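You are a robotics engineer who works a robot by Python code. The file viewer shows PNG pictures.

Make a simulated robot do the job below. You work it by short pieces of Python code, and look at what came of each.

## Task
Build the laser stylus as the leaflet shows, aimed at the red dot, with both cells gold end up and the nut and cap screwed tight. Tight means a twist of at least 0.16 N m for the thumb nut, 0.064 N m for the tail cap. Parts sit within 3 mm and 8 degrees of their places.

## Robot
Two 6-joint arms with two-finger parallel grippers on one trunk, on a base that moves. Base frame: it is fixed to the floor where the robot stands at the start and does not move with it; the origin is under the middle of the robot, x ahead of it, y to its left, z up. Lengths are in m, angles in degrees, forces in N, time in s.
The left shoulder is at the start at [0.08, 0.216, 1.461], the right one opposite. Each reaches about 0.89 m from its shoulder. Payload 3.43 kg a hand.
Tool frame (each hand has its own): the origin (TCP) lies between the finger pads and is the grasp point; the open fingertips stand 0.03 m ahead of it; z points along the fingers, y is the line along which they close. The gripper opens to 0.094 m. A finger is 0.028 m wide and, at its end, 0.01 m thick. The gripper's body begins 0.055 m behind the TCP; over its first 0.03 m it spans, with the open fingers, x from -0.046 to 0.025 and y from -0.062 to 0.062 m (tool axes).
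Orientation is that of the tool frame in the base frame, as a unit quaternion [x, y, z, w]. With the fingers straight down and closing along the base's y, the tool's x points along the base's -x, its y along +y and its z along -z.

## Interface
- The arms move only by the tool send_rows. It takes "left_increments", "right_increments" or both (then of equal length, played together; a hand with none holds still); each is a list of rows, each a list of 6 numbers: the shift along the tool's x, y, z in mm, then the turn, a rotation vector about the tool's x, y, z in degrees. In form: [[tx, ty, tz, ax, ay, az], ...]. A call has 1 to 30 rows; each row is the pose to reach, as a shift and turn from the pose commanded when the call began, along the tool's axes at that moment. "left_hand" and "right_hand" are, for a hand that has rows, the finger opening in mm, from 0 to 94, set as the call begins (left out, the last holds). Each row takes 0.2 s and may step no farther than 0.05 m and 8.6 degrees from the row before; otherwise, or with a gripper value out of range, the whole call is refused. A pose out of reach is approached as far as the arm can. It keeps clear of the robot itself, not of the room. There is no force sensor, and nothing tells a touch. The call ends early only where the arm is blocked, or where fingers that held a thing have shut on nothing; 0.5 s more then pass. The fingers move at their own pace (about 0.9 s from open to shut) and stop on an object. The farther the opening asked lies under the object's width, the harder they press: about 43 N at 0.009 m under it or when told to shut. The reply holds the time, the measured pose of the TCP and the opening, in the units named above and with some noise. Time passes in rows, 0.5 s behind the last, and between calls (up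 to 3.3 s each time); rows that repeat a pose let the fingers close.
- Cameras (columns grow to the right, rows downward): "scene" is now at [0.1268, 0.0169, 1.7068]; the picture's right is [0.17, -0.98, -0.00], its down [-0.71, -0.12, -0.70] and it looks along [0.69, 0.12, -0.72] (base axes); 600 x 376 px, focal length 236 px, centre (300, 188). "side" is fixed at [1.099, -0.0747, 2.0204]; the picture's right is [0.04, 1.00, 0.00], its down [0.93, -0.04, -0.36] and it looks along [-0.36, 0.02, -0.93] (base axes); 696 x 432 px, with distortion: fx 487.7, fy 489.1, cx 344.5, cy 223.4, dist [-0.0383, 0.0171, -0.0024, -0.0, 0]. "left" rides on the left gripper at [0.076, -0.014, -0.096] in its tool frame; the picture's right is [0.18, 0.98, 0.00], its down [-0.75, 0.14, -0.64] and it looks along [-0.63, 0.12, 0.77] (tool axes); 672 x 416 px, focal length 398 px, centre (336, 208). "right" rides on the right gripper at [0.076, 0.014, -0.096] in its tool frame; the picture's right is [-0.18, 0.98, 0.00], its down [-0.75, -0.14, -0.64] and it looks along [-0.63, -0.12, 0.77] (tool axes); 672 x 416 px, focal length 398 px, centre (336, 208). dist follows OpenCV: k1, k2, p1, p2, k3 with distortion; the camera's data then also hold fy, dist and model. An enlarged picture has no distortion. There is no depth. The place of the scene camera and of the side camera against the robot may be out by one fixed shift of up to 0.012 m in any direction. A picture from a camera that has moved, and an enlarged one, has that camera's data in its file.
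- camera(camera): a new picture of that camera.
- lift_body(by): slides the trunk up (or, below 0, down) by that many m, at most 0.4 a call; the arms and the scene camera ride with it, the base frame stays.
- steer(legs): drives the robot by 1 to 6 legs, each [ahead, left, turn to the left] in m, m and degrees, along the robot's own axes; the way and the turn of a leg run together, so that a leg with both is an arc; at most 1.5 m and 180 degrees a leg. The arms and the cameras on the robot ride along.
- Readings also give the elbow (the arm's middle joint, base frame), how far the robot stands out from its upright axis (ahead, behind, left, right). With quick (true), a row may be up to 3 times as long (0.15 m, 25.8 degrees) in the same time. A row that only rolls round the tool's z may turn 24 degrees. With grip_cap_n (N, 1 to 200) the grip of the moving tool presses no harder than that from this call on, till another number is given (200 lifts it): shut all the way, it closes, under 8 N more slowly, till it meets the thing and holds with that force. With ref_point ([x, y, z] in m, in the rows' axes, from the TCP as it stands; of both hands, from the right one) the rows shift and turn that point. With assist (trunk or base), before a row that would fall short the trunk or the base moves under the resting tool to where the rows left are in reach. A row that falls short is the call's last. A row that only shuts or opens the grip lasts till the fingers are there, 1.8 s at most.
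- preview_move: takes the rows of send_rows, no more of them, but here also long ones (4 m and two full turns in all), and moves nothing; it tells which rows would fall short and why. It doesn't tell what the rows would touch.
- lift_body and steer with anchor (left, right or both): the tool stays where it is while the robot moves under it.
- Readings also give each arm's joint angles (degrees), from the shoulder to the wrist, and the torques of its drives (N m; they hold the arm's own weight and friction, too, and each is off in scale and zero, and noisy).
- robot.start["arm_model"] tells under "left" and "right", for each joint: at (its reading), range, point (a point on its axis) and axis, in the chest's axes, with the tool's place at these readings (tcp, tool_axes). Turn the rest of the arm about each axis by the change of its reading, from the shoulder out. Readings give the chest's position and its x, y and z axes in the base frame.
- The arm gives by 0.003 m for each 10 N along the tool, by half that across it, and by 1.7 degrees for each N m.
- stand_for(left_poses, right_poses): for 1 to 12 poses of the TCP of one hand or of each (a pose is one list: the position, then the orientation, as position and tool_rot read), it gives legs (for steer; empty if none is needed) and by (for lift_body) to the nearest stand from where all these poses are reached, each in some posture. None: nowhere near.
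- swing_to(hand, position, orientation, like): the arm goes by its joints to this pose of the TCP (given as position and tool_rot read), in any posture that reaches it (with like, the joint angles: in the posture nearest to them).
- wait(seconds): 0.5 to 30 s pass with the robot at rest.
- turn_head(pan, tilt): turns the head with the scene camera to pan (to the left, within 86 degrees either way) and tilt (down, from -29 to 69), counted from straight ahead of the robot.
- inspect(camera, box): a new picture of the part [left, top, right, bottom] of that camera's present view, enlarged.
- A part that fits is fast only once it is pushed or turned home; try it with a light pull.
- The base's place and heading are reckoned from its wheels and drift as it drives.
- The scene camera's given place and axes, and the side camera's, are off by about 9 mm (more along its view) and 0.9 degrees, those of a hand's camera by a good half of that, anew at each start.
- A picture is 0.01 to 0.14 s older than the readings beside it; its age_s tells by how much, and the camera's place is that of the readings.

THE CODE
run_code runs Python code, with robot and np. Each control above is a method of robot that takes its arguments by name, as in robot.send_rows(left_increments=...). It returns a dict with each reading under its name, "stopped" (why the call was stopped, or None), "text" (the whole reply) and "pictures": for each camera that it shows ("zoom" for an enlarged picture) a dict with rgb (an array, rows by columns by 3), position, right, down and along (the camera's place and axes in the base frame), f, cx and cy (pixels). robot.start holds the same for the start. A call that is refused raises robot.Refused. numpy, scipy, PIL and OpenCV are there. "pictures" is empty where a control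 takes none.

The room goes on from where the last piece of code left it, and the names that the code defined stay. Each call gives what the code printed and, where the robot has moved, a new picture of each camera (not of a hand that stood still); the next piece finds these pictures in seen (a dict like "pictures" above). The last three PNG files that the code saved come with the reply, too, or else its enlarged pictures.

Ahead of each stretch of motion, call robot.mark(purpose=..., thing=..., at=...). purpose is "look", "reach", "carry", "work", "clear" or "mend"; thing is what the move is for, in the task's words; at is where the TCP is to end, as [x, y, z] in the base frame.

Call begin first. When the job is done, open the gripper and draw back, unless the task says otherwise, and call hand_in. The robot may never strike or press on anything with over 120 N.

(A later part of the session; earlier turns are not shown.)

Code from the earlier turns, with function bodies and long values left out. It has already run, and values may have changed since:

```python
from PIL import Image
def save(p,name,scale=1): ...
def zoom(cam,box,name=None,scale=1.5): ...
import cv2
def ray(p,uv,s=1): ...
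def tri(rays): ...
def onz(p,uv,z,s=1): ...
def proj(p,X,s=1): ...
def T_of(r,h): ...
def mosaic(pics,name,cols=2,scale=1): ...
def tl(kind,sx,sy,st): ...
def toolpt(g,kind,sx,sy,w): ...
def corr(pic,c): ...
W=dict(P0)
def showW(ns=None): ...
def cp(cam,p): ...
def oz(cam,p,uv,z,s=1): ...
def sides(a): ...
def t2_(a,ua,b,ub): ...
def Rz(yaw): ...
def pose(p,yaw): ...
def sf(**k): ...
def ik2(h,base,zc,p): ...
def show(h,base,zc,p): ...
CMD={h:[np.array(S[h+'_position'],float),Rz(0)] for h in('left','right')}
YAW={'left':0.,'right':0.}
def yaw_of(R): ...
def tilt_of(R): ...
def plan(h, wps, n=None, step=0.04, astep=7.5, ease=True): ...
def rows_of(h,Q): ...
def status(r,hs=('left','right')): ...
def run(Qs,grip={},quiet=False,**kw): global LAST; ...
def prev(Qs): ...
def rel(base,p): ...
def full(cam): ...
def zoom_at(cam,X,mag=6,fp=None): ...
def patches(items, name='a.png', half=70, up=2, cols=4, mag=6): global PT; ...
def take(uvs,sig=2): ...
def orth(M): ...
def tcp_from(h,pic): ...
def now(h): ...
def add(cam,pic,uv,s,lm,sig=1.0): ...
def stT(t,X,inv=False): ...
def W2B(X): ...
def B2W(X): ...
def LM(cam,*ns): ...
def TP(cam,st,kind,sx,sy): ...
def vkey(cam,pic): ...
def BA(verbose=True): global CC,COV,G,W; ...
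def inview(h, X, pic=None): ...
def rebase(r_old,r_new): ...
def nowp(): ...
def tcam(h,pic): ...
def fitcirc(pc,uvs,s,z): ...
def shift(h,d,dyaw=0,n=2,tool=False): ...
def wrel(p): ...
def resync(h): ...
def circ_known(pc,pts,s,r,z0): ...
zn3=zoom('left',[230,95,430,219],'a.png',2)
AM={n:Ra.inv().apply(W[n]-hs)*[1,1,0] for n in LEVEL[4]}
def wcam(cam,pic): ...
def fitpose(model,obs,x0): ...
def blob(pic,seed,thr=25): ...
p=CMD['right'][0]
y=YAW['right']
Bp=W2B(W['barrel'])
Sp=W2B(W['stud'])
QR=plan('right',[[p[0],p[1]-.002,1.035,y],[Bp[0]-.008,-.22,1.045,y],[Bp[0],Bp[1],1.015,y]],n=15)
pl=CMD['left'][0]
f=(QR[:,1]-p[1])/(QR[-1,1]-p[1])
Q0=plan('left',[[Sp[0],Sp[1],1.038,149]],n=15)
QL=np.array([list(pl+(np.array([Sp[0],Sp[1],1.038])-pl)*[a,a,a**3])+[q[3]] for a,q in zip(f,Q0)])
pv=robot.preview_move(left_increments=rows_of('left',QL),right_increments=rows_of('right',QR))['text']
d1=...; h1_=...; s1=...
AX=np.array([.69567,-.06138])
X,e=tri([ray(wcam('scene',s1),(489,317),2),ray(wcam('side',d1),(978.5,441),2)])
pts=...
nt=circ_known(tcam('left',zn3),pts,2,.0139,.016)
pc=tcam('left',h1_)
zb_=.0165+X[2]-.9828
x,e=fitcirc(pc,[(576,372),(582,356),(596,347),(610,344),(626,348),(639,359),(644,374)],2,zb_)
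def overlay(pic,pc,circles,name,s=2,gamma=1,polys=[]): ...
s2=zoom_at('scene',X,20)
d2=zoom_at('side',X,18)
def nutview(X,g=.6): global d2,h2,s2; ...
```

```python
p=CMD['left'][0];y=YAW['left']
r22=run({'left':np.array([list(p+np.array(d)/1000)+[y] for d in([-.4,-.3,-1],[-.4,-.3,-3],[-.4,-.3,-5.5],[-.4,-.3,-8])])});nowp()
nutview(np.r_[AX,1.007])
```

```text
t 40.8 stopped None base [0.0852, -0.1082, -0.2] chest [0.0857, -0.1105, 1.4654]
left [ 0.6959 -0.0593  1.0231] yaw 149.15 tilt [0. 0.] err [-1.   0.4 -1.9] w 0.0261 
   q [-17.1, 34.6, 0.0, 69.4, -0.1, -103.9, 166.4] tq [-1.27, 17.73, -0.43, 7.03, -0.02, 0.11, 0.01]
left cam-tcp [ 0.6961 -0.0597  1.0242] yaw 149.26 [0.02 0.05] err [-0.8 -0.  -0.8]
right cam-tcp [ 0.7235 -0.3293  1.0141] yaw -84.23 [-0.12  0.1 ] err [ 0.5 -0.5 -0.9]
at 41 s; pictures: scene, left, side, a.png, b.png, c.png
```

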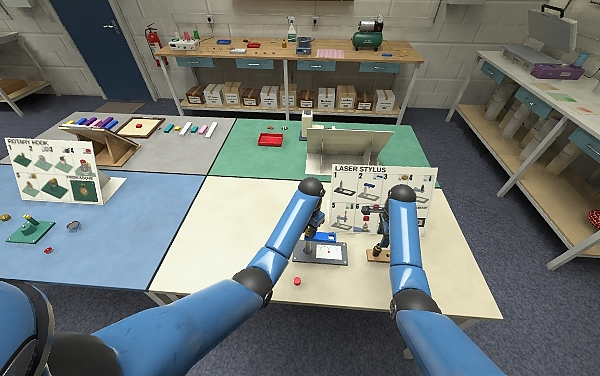

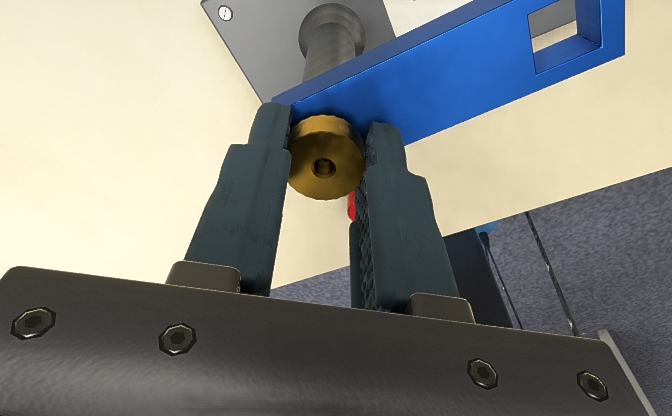

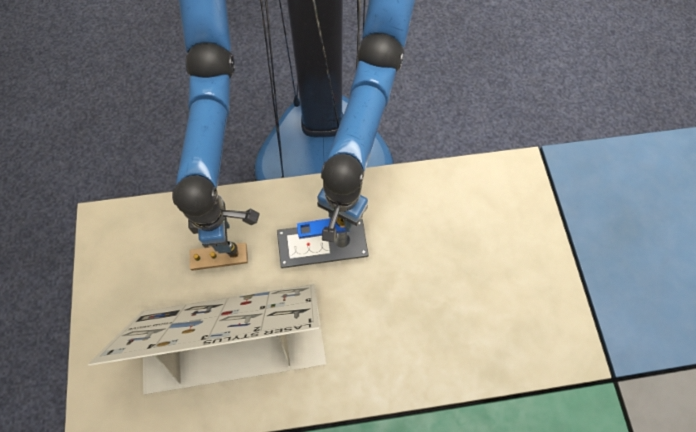

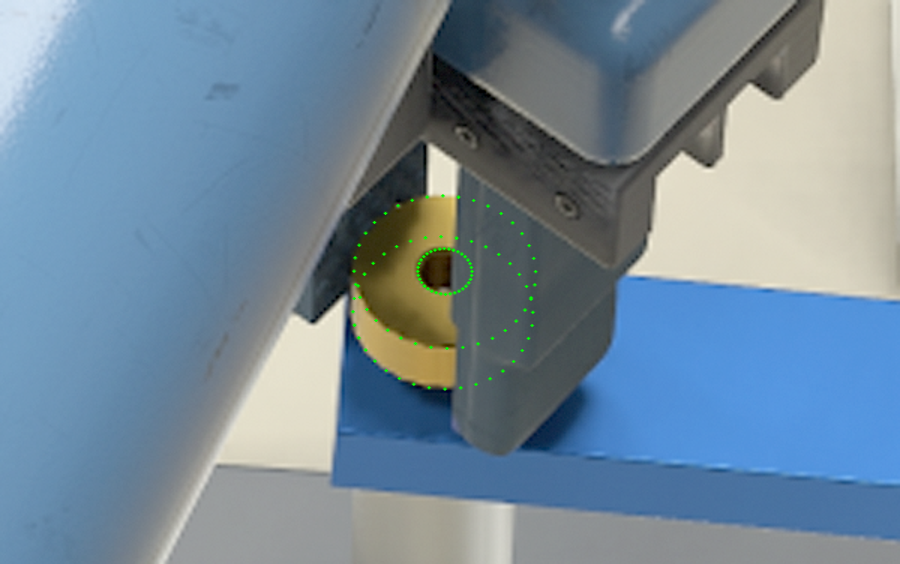

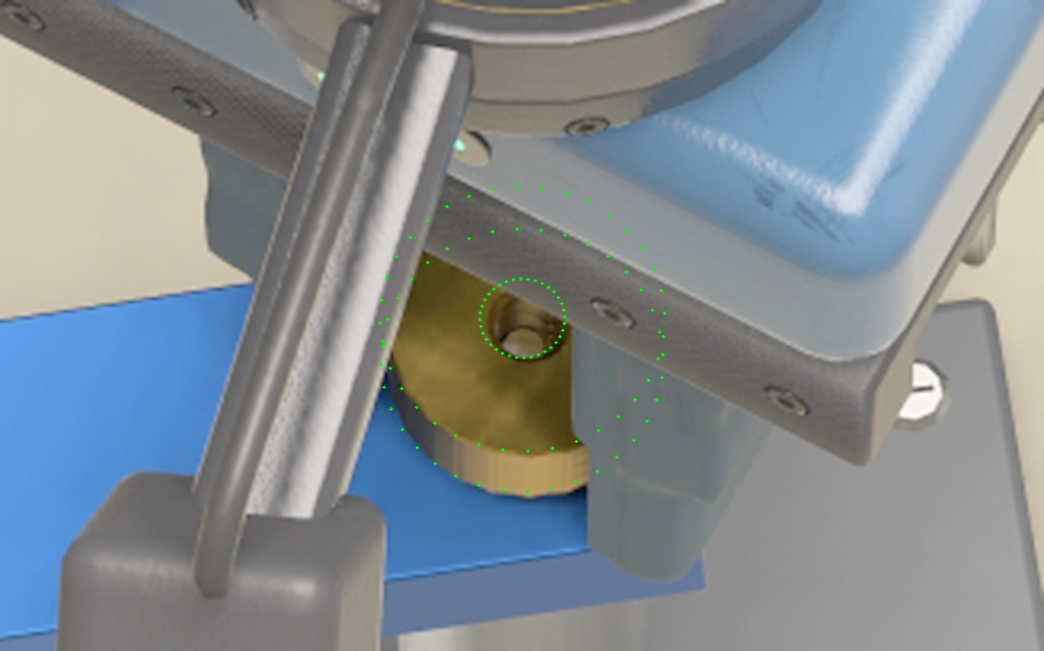

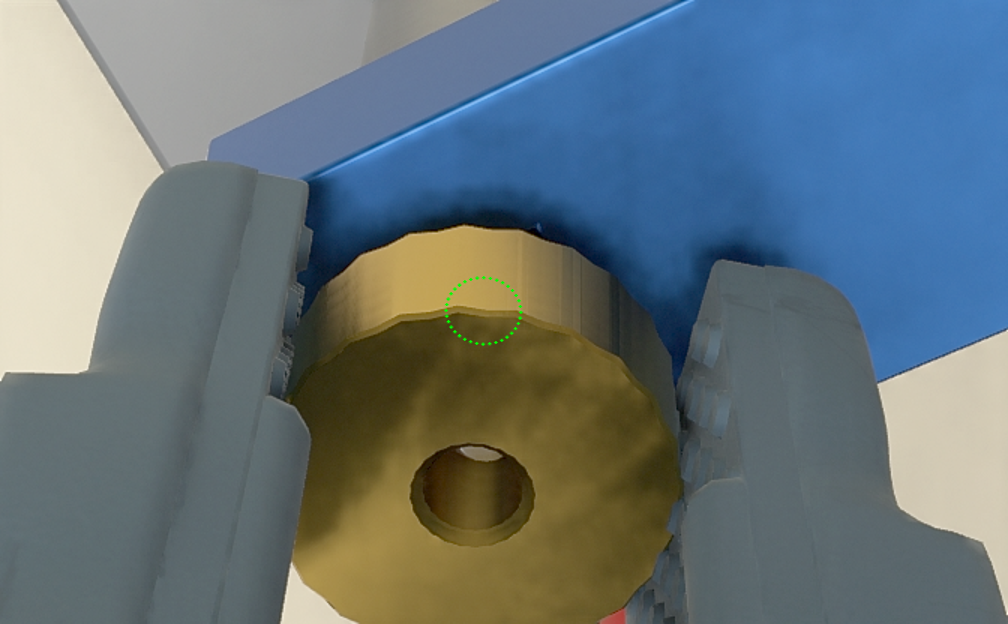

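```python
r23=run({'left':shift('left',[0,-.8,-6],n=3)});nowp()
nutview(np.r_[AX,1.002])
```

```text
t 41.6 stopped None base [0.0852, -0.1082, -0.2] chest [0.085, -0.111, 1.4659]
left [ 0.6961 -0.061   1.0219] yaw 149.15 tilt [-0.08  0.14] err [-0.8 -0.5  2.9] w 0.0261 
   q [-17.2, 34.8, 0.0, 68.5, -0.2, -103.3, 166.5] tq [-1.75, 16.65, -0.48, 5.4, 0.42, 0.22, -0.06]
left cam-tcp [ 0.6952 -0.0614  1.0218] yaw 149.16 [0.04 0.19] err [-1.6 -0.9  2.8]
right cam-tcp [ 0.7228 -0.3278  1.016 ] yaw -84.23 [-0.08  0.1 ] err [-0.2  1.   1. ]
at 42 s; pictures: scene, side, a.png, b.png, c.png
```

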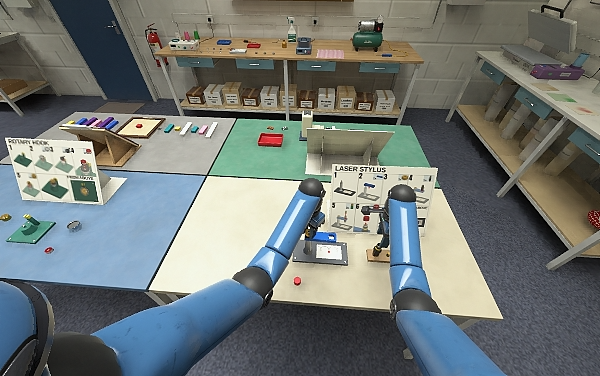

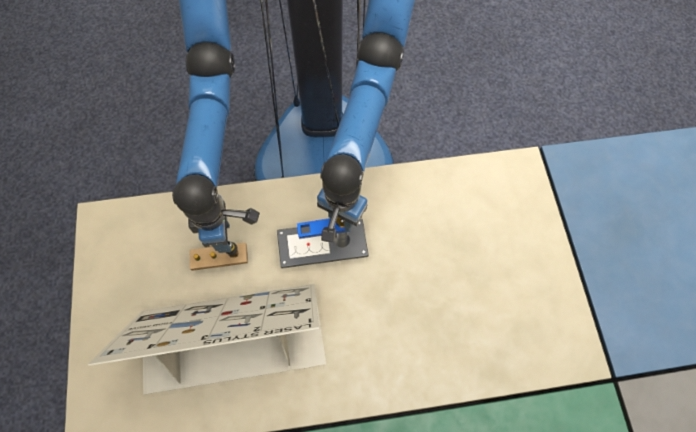

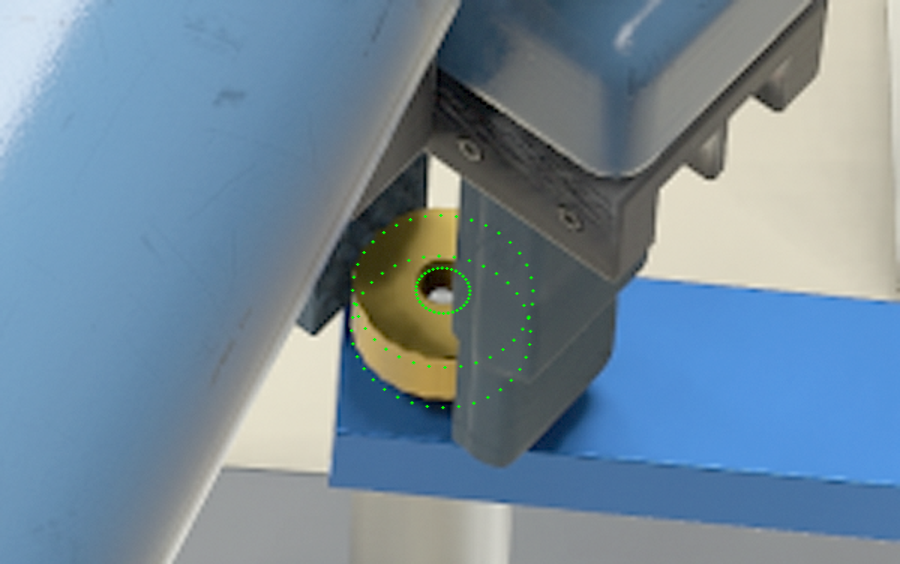

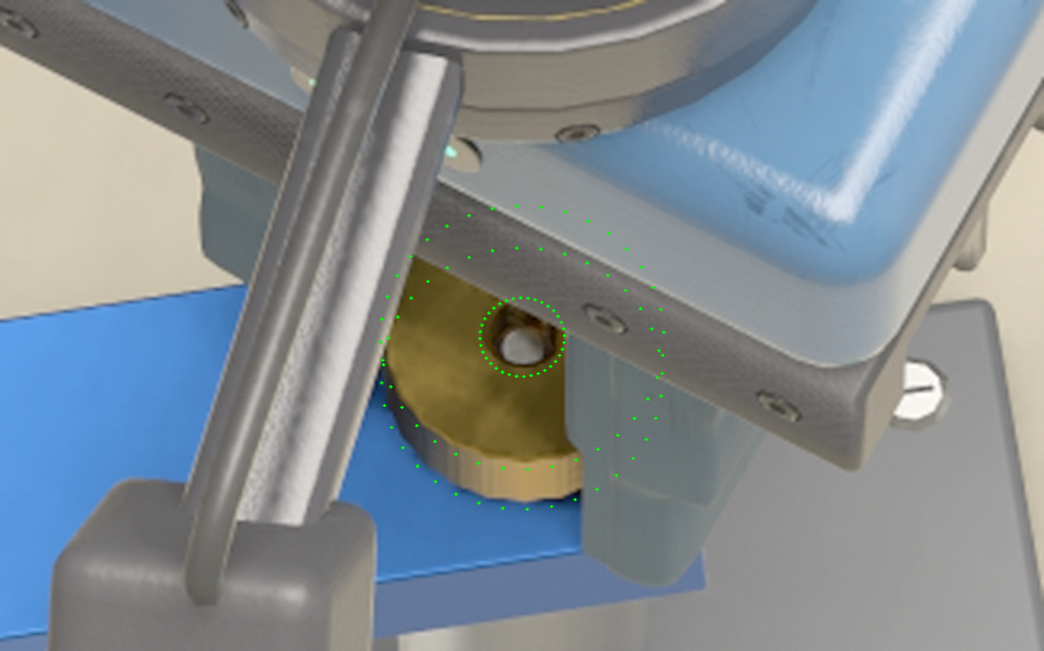

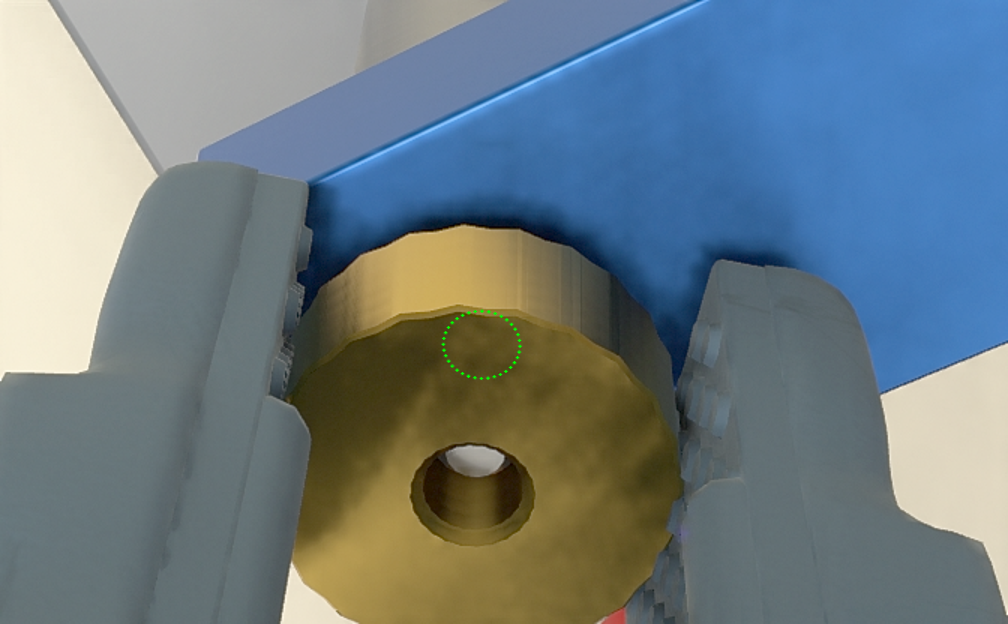

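```python
def turn(h,deg,n,dz=0,**kw):
    p=CMD[h][0];y=YAW[h];v=np.minimum(1,np.minimum(np.arange(n)+1,np.arange(n)[::-1]+1)/1.8);t=np.cumsum(v)/v.sum()
    return run({h:np.array([[p[0],p[1],p[2]+dz/1000*a,y+deg*a] for a in t])},**kw)
robot.mark(purpose='work',thing='thumb nut (screw tight)',at=[0.696,-0.061,1.017])
r24=turn('left',-120,7,grip_cap_n=16);nowp()
nutview(np.r_[AX,1.002])
```

```text
t 43.3 stopped None base [0.0852, -0.1082, -0.2] chest [0.0853, -0.1108, 1.4657]
left [ 0.6966 -0.061   1.0215] yaw 29.18 tilt [0.33 0.09] err [-0.3 -0.5  2.5] w 0.0265 
   q [-17.2, 34.6, 0.0, 68.8, -0.2, -103.2, 46.5] tq [-1.64, 16.49, -0.18, 6.01, 0.34, 0.43, -0.05]
left cam-tcp [ 0.6957 -0.0607  1.021 ] yaw 29.16 [0.36 0.08] err [-1.1 -0.2  2. ]
right cam-tcp [ 0.7229 -0.3279  1.0159] yaw -84.25 [-0.1  0.1] err [-0.1  0.9  0.9]
at 43 s; pictures: scene, left, side, a.png, b.png, c.png
```

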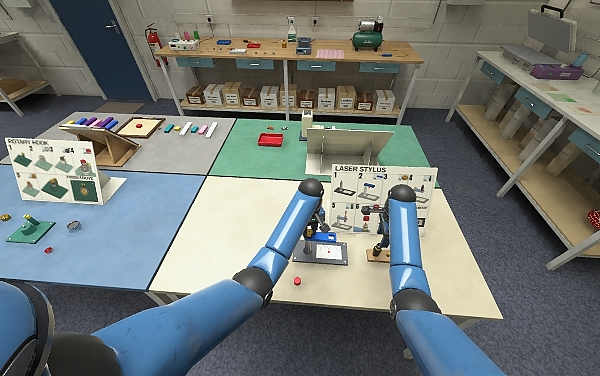

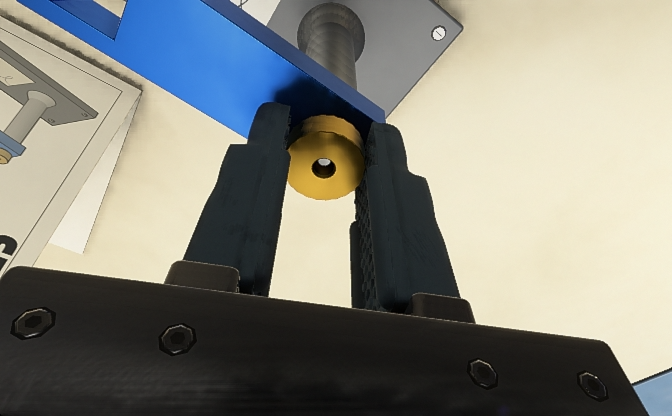

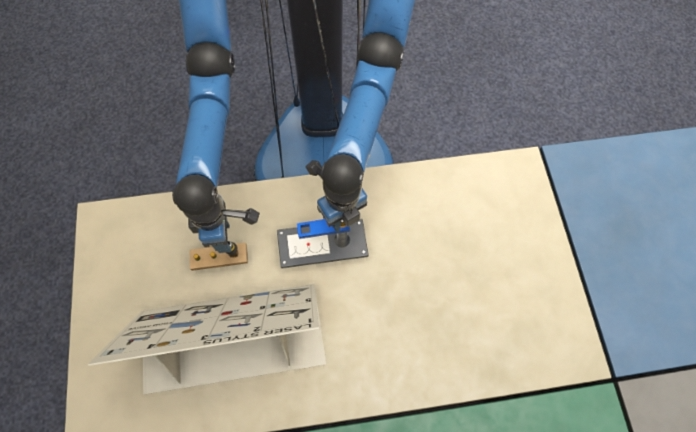

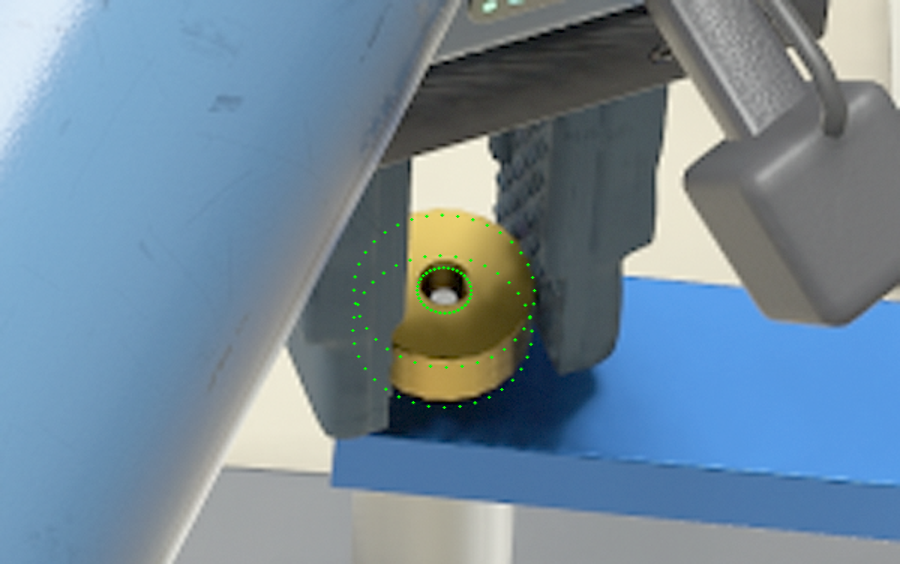

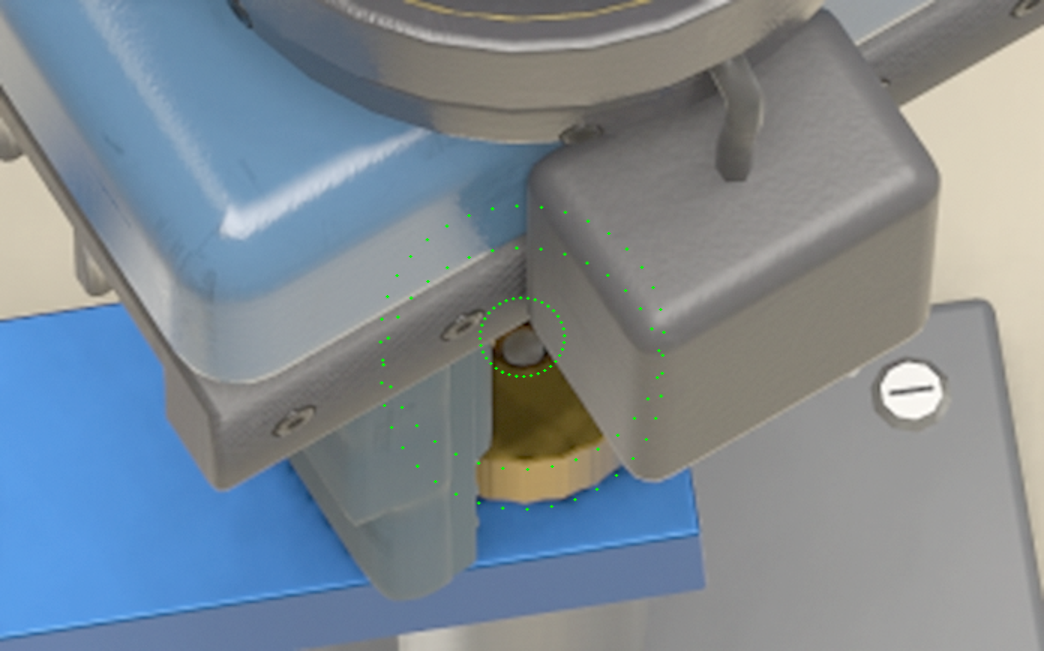

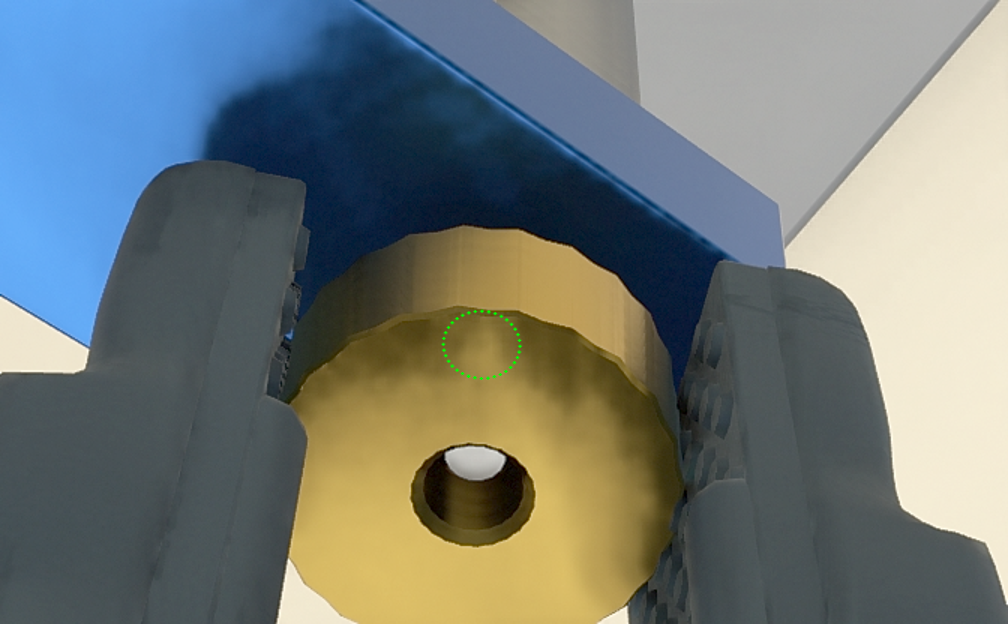

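```python
r25=turn('left',-212,11);nowp()
nutview(np.r_[AX,1.002])
```

```text
t 45.9 stopped None base [0.0852, -0.1082, -0.2] chest [0.086, -0.111, 1.4653]
left [ 0.6956 -0.0598  1.0196] yaw 176.91 tilt [ 0.23 -0.01] err [-1.3  0.7  0.6] w 0.0266 
   q [-17.2, 34.4, 0.0, 69.1, -0.2, -103.2, -165.9] tq [-0.8, 17.37, -0.27, 6.18, 0.11, 0.34, -0.04]
left cam-tcp [ 0.6958 -0.0586  1.0215] yaw 176.83 [0.24 0.1 ] err [-1.   1.9  2.5]
right cam-tcp [ 0.7232 -0.3281  1.0156] yaw -84.24 [-0.12  0.11] err [0.2 0.8 0.6]
at 46 s; pictures: scene, left, side, a.png, b.png, c.png
```

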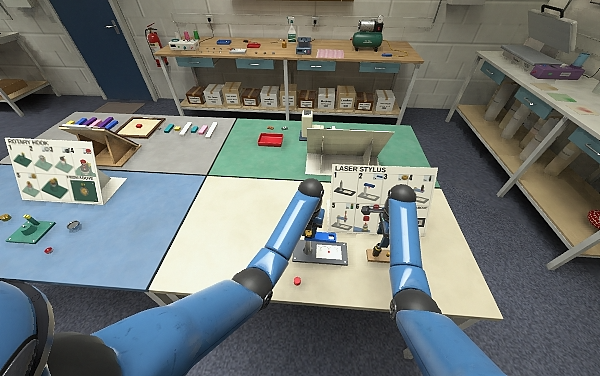

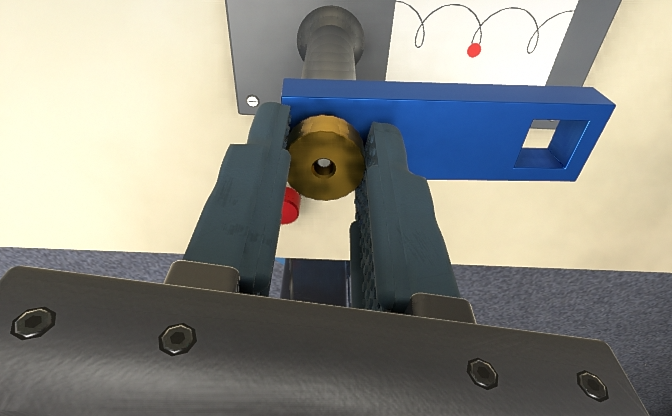

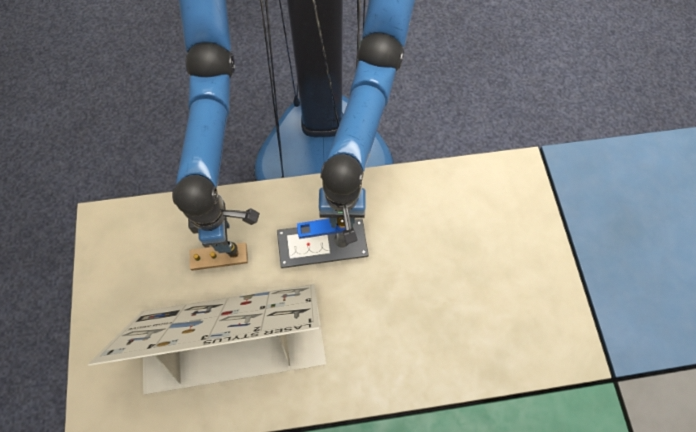

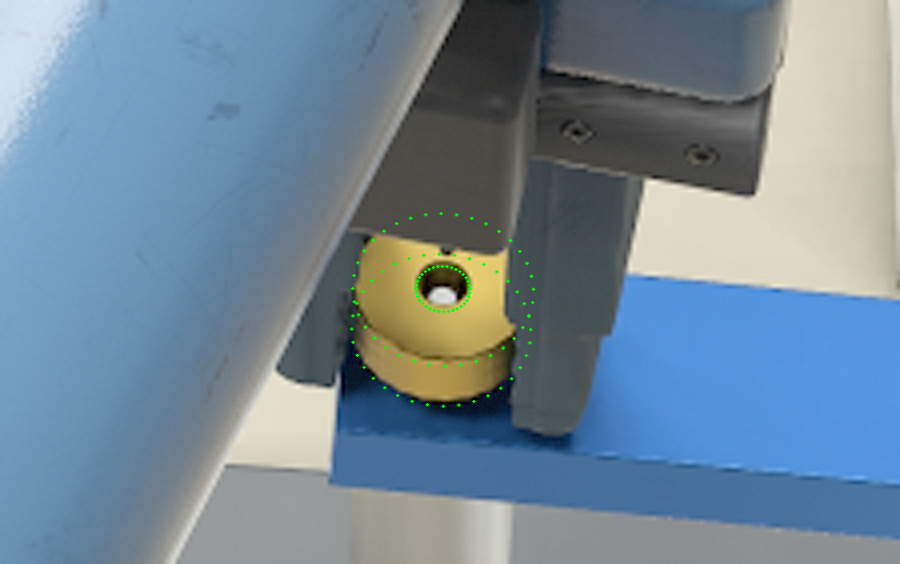

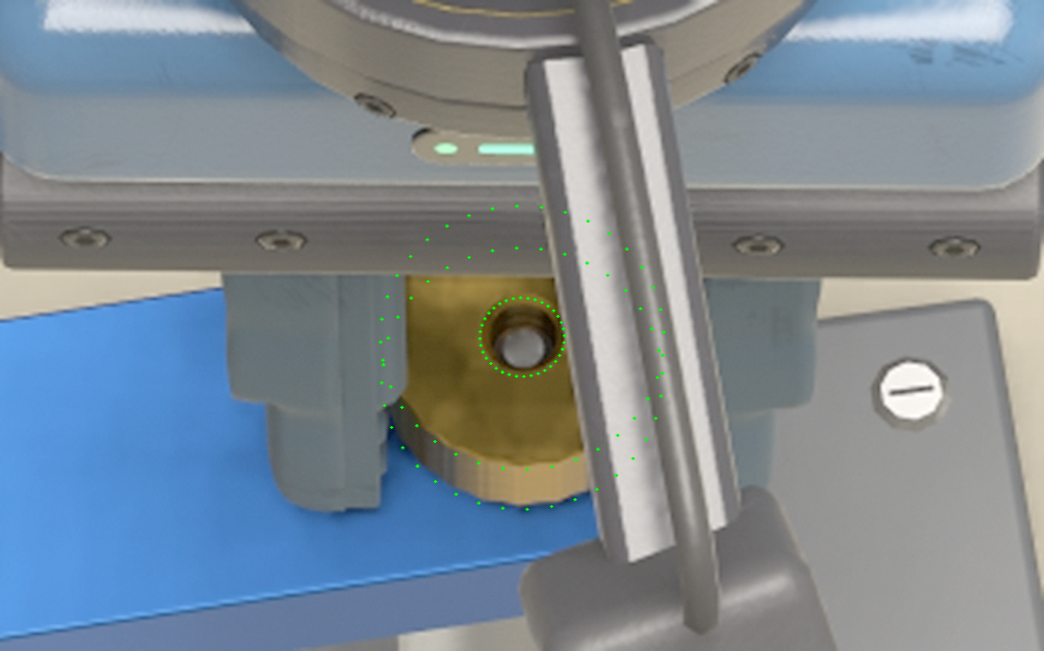

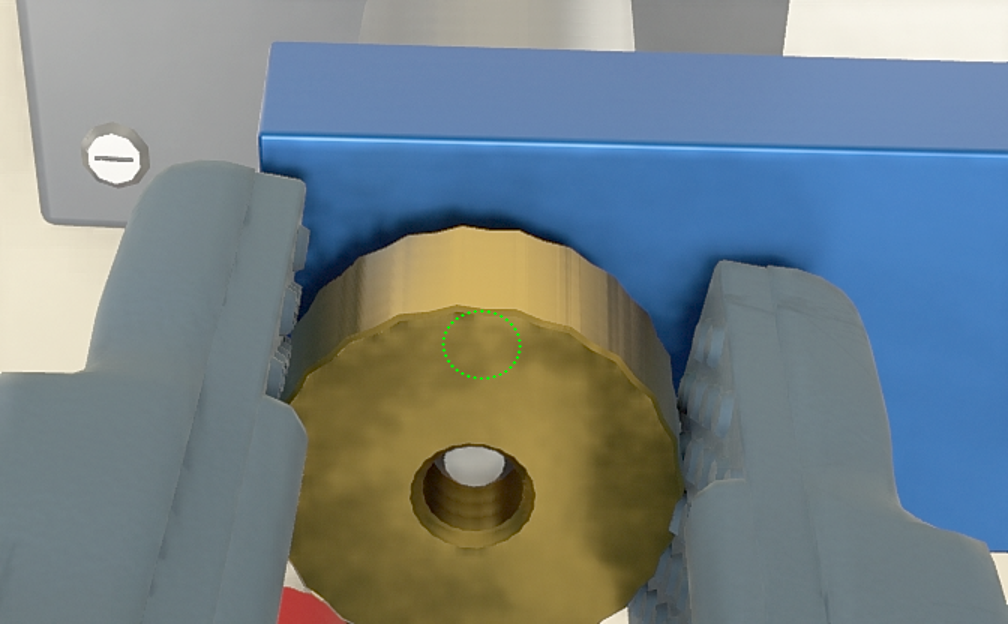

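```python
def rewind(h,deg,n,opening,d):
    p=CMD[h][0];y=YAW[h];d=np.array(d)/1000;v=np.minimum(1,np.minimum(np.arange(n)+1,np.arange(n)[::-1]+1)/1.8);t=np.cumsum(v)/v.sum()
    Q=[list(p+d*a)+[y] for a in(.35,.6,.8,1)]+[list(p+d)+[y+deg*a] for a in t]
    return run({h:np.array(Q)},grip={h:opening})
r26=rewind('left',332,15,40,[0,0,4]);nowp()
nutview(np.r_[AX,1.003])
```

```text
t 50.0 stopped None base [0.0852, -0.1082, -0.2] chest [0.0873, -0.1103, 1.4654]
left [ 0.6963 -0.0614  1.0209] yaw 149.26 tilt [-0.08  0.14] err [-0.6 -0.9 -2.1] w 0.0407 
   q [-17.2, 34.7, 0.0, 68.9, 0.0, -103.6, 166.5] tq [-0.29, 17.72, -0.14, 7.08, 0.05, 0.01, -0.11]
left cam-tcp [ 0.6968 -0.0601  1.0229] yaw 149.22 [ 0.03 -0.05] err [-0.1  0.4 -0.1]
right cam-tcp [ 0.7227 -0.329   1.015 ] yaw -84.25 [-0.13  0.04] err [-0.3 -0.2 -0. ]
at 50 s; pictures: scene, left, side, a.png, b.png, c.png
```

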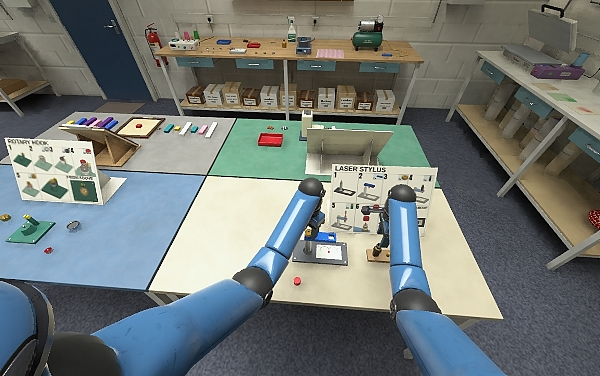

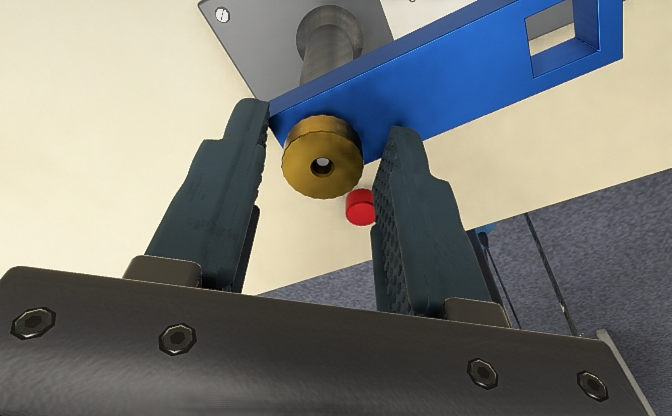

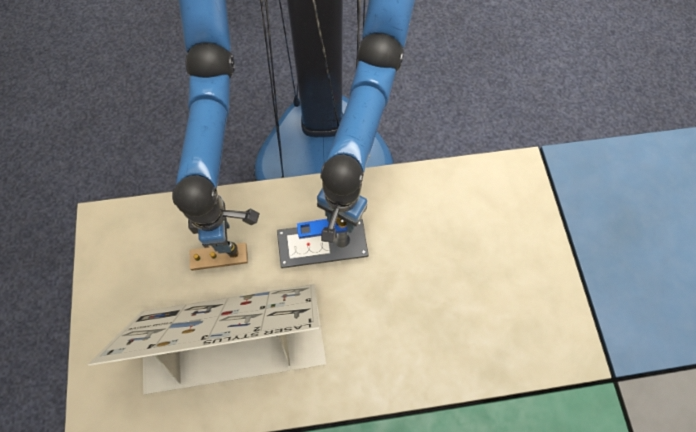

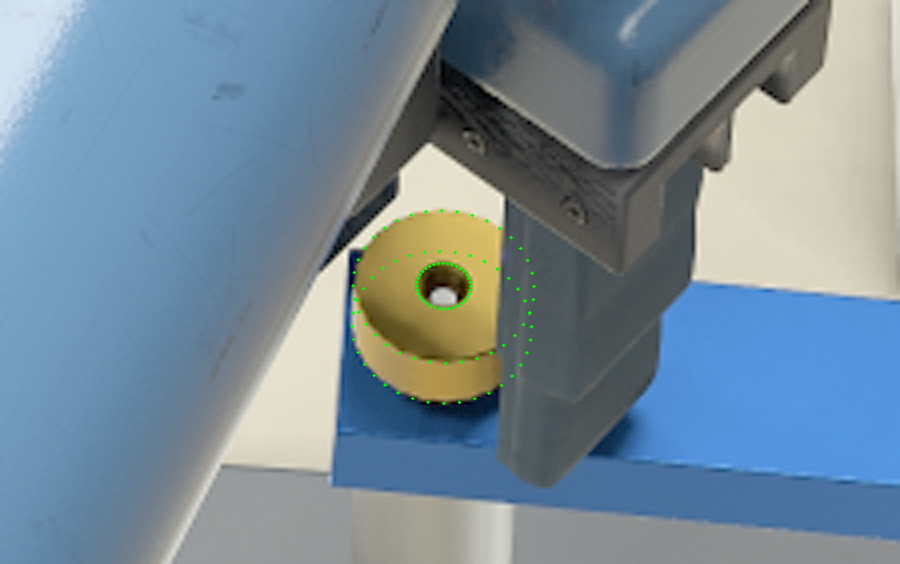

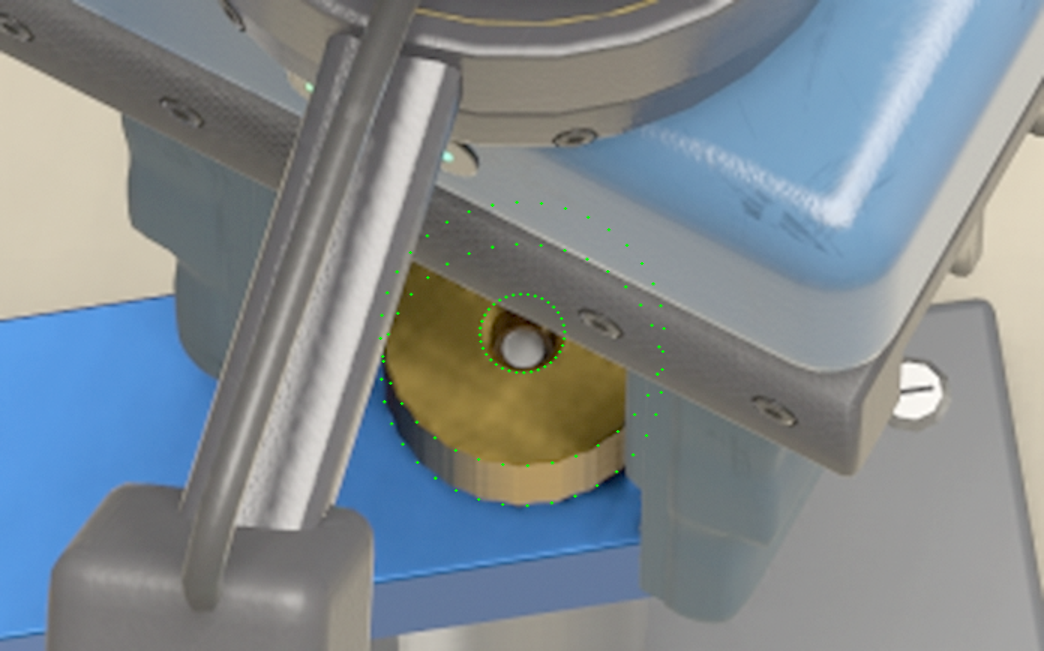

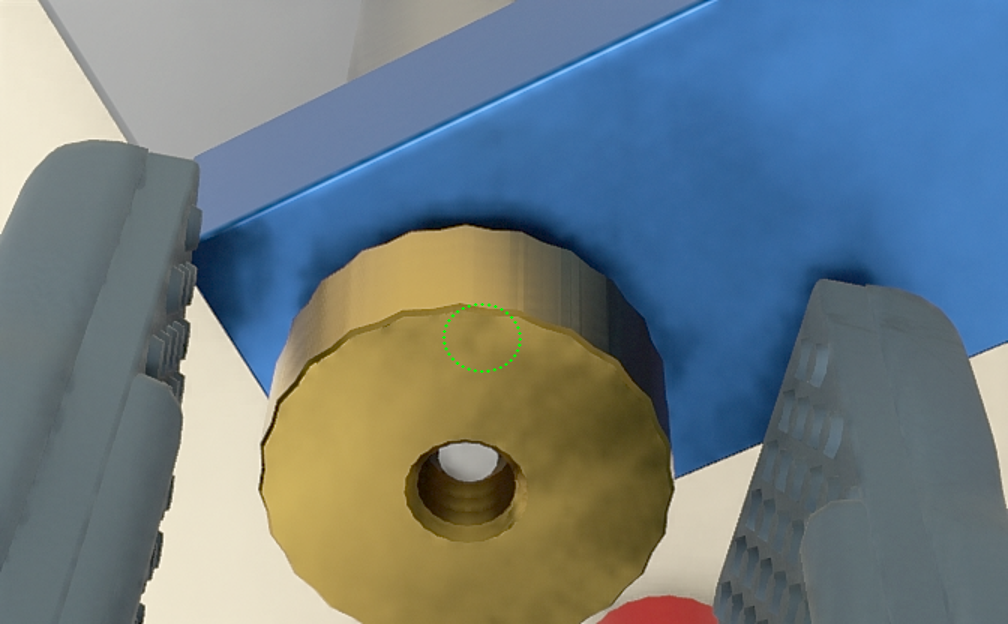

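```python
def monitor():
    z=zoom('side',[268,200,384,272]);im=z['rgb'].astype(float)
    red=(im[...,0]>1.8*im[...,1])&(im[...,0]>1.8*im[...,2])&(im[...,0]>120);red[:150]=False;red[:,330:]=False
    ys,xs=np.nonzero(red);dot=np.array([xs.mean(),ys.mean()]) if len(xs)>50 else np.array([np.nan]*2)
    blue=(im[...,2]>1.6*im[...,0])&(im[...,2]>100);col=blue[100:260,185:195];ys,_=np.nonzero(col)
    return dot.round(2),len(xs),round(float(ys.mean()+100),2) if len(ys) else None
DOT0=monitor();print(DOT0)
def stroke(h,chunks,dz,lim,base):
    for deg,n in chunks:
        r=turn(h,deg,n,quiet=True);m=monitor();tq=r[h+'_joint torques'];print('q7',r[h+'_joint angles'][6],'tq',tq,'z',r[h+'_position'][2],'w',r[h+'_gripper_width'],m)
        if r['stopped'] or abs(tq[6]-base)>lim or (m[1]>.9*DOT0[1] and np.linalg.norm(m[0]-DOT0[0])>1.5): return False
    return True
run({'left':shift('left',[0,0,-1],n=1)},grip={'left':0})
stroke('left',[(-166,8),(-166,8)],0,.14,-.07)
nutview(np.r_[AX,1.002])
```

```text
(array([241.69, 265.2 ]), 274, 183.83)
t 52.1 stopped None base [0.0852, -0.1082, -0.2] chest [0.0876, -0.1099, 1.4654]
left [ 0.6963 -0.0599  1.0213] yaw 149.04 tilt [0.39 0.13] err [-0.6  0.6 -0.7] w 0.0268 
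   q [-17.3, 34.3, 0.0, 69.4, -0.3, -103.3, 166.4] tq [-1.2, 16.16, -0.22, 6.28, 0.28, -0.34, -0.04]
q7 0.2 tq [-0.6, 21.03, -0.29, 7.88, 0.03, 0.17, -0.05] z 1.0206 w 0.0267 (array([241.62, 265.18]), 272, 183.88)
q7 -166.0 tq [-0.34, 21.65, -0.2, 8.34, 0.15, 0.55, 0.03] z 1.0209 w 0.0267 (array([241.66, 265.19]), 273, 183.83)
at 56 s; pictures: scene, left, side, a.png, b.png, c.png
```

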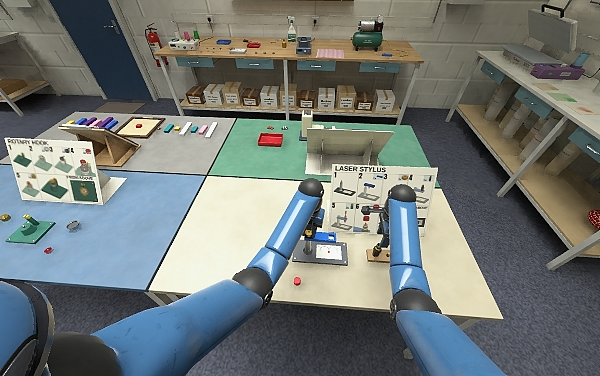

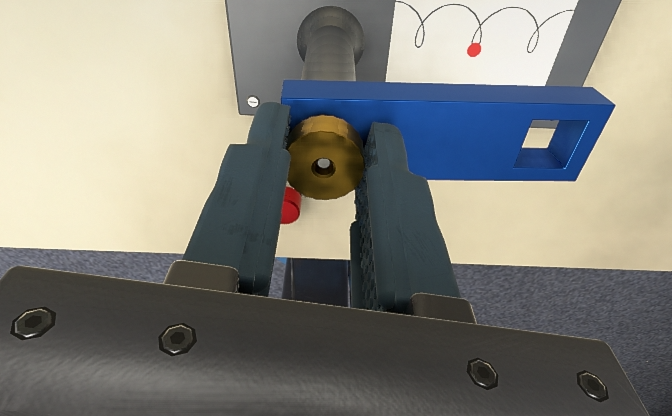

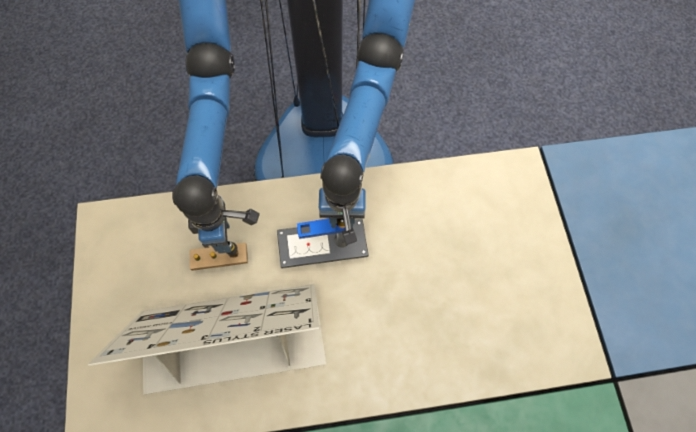

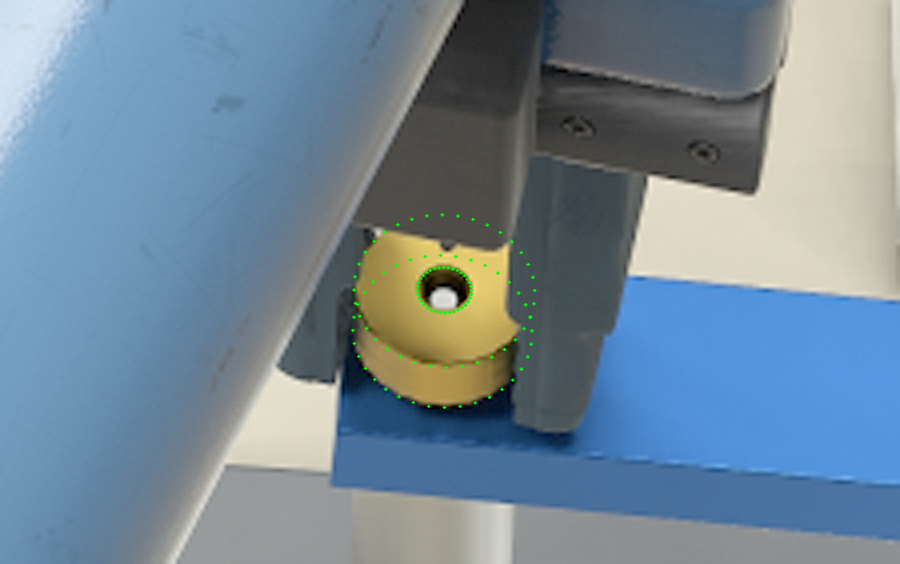

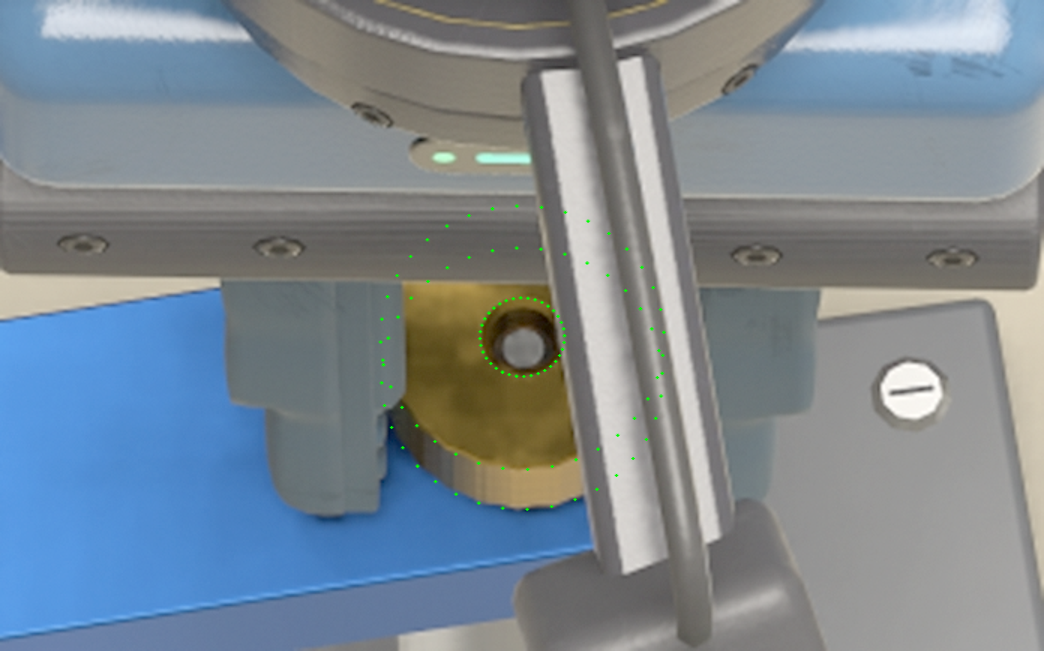

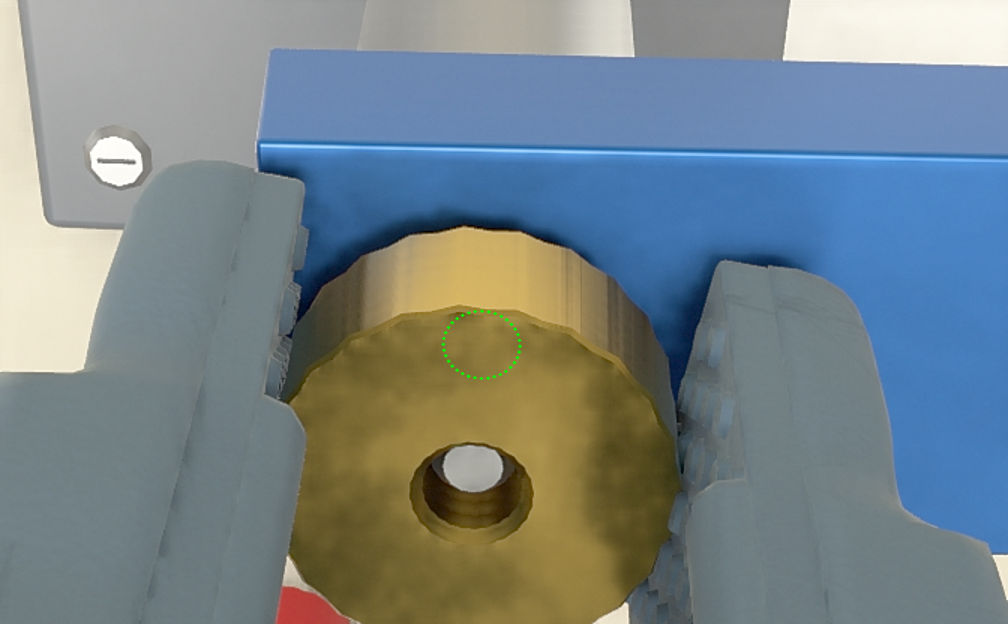

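```python
def stroke(h,chunks,pitch,lim,base):
    for deg,n in chunks:
        try: r=turn(h,deg,n,dz=pitch*deg/360,quiet=True)
        except robot.Refused as e: print('refused',e);r=turn(h,deg,n,quiet=True)
        m=monitor();tq=r[h+'_joint torques'];print('q7',r[h+'_joint angles'][6],'tq',tq,'z',r[h+'_position'][2],'w',r[h+'_gripper_width'],m)
        if r['stopped'] or abs(tq[6]-base)>lim or (m[1]>.9*DOT0[1] and np.linalg.norm(m[0]-DOT0[0])>1.5): return False
    return True
rewind('left',332,15,38,[0,0,-.7])
run({'left':shift('left',[0,0,0],n=1)},grip={'left':0})
stroke('left',[(-166,8),(-166,8)],1,.14,-.06)
nutview(np.r_[AX,1.001])
```

```text
t 61.3 stopped None base [0.0852, -0.1082, -0.2] chest [0.0873, -0.1101, 1.4654]
left [ 0.6955 -0.0612  1.0205] yaw 149.26 tilt [0. 0.] err [-1.4 -0.7 -0.8] w 0.0379 
   q [-17.3, 34.6, 0.0, 68.8, 0.0, -103.2, 166.6] tq [-0.34, 17.77, -0.15, 6.67, 0.08, -0.08, -0.09]
t 63.0 stopped None base [0.0852, -0.1082, -0.2] chest [0.0876, -0.1099, 1.4654]
left [ 0.6972 -0.0599  1.0198] yaw 149.26 tilt [ 0.11 -0.03] err [ 0.3  0.6 -1.5] w 0.0269 
   q [-17.2, 34.6, 0.0, 68.7, -0.1, -103.1, 166.5] tq [-1.36, 16.36, -0.7, 6.11, 0.31, -0.37, -0.05]
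q7 0.4 tq [-1.08, 19.87, -0.11, 6.54, 0.15, 0.73, -0.1] z 1.0194 w 0.0268 (array([241.62, 265.18]), 272, 183.83)
q7 -165.9 tq [-0.02, 19.32, -0.3, 7.58, -0.07, 0.37, -0.06] z 1.0198 w 0.0268 (array([241.66, 265.19]), 273, 183.93)
at 68 s; pictures: scene, side, a.png, b.png, c.png
```

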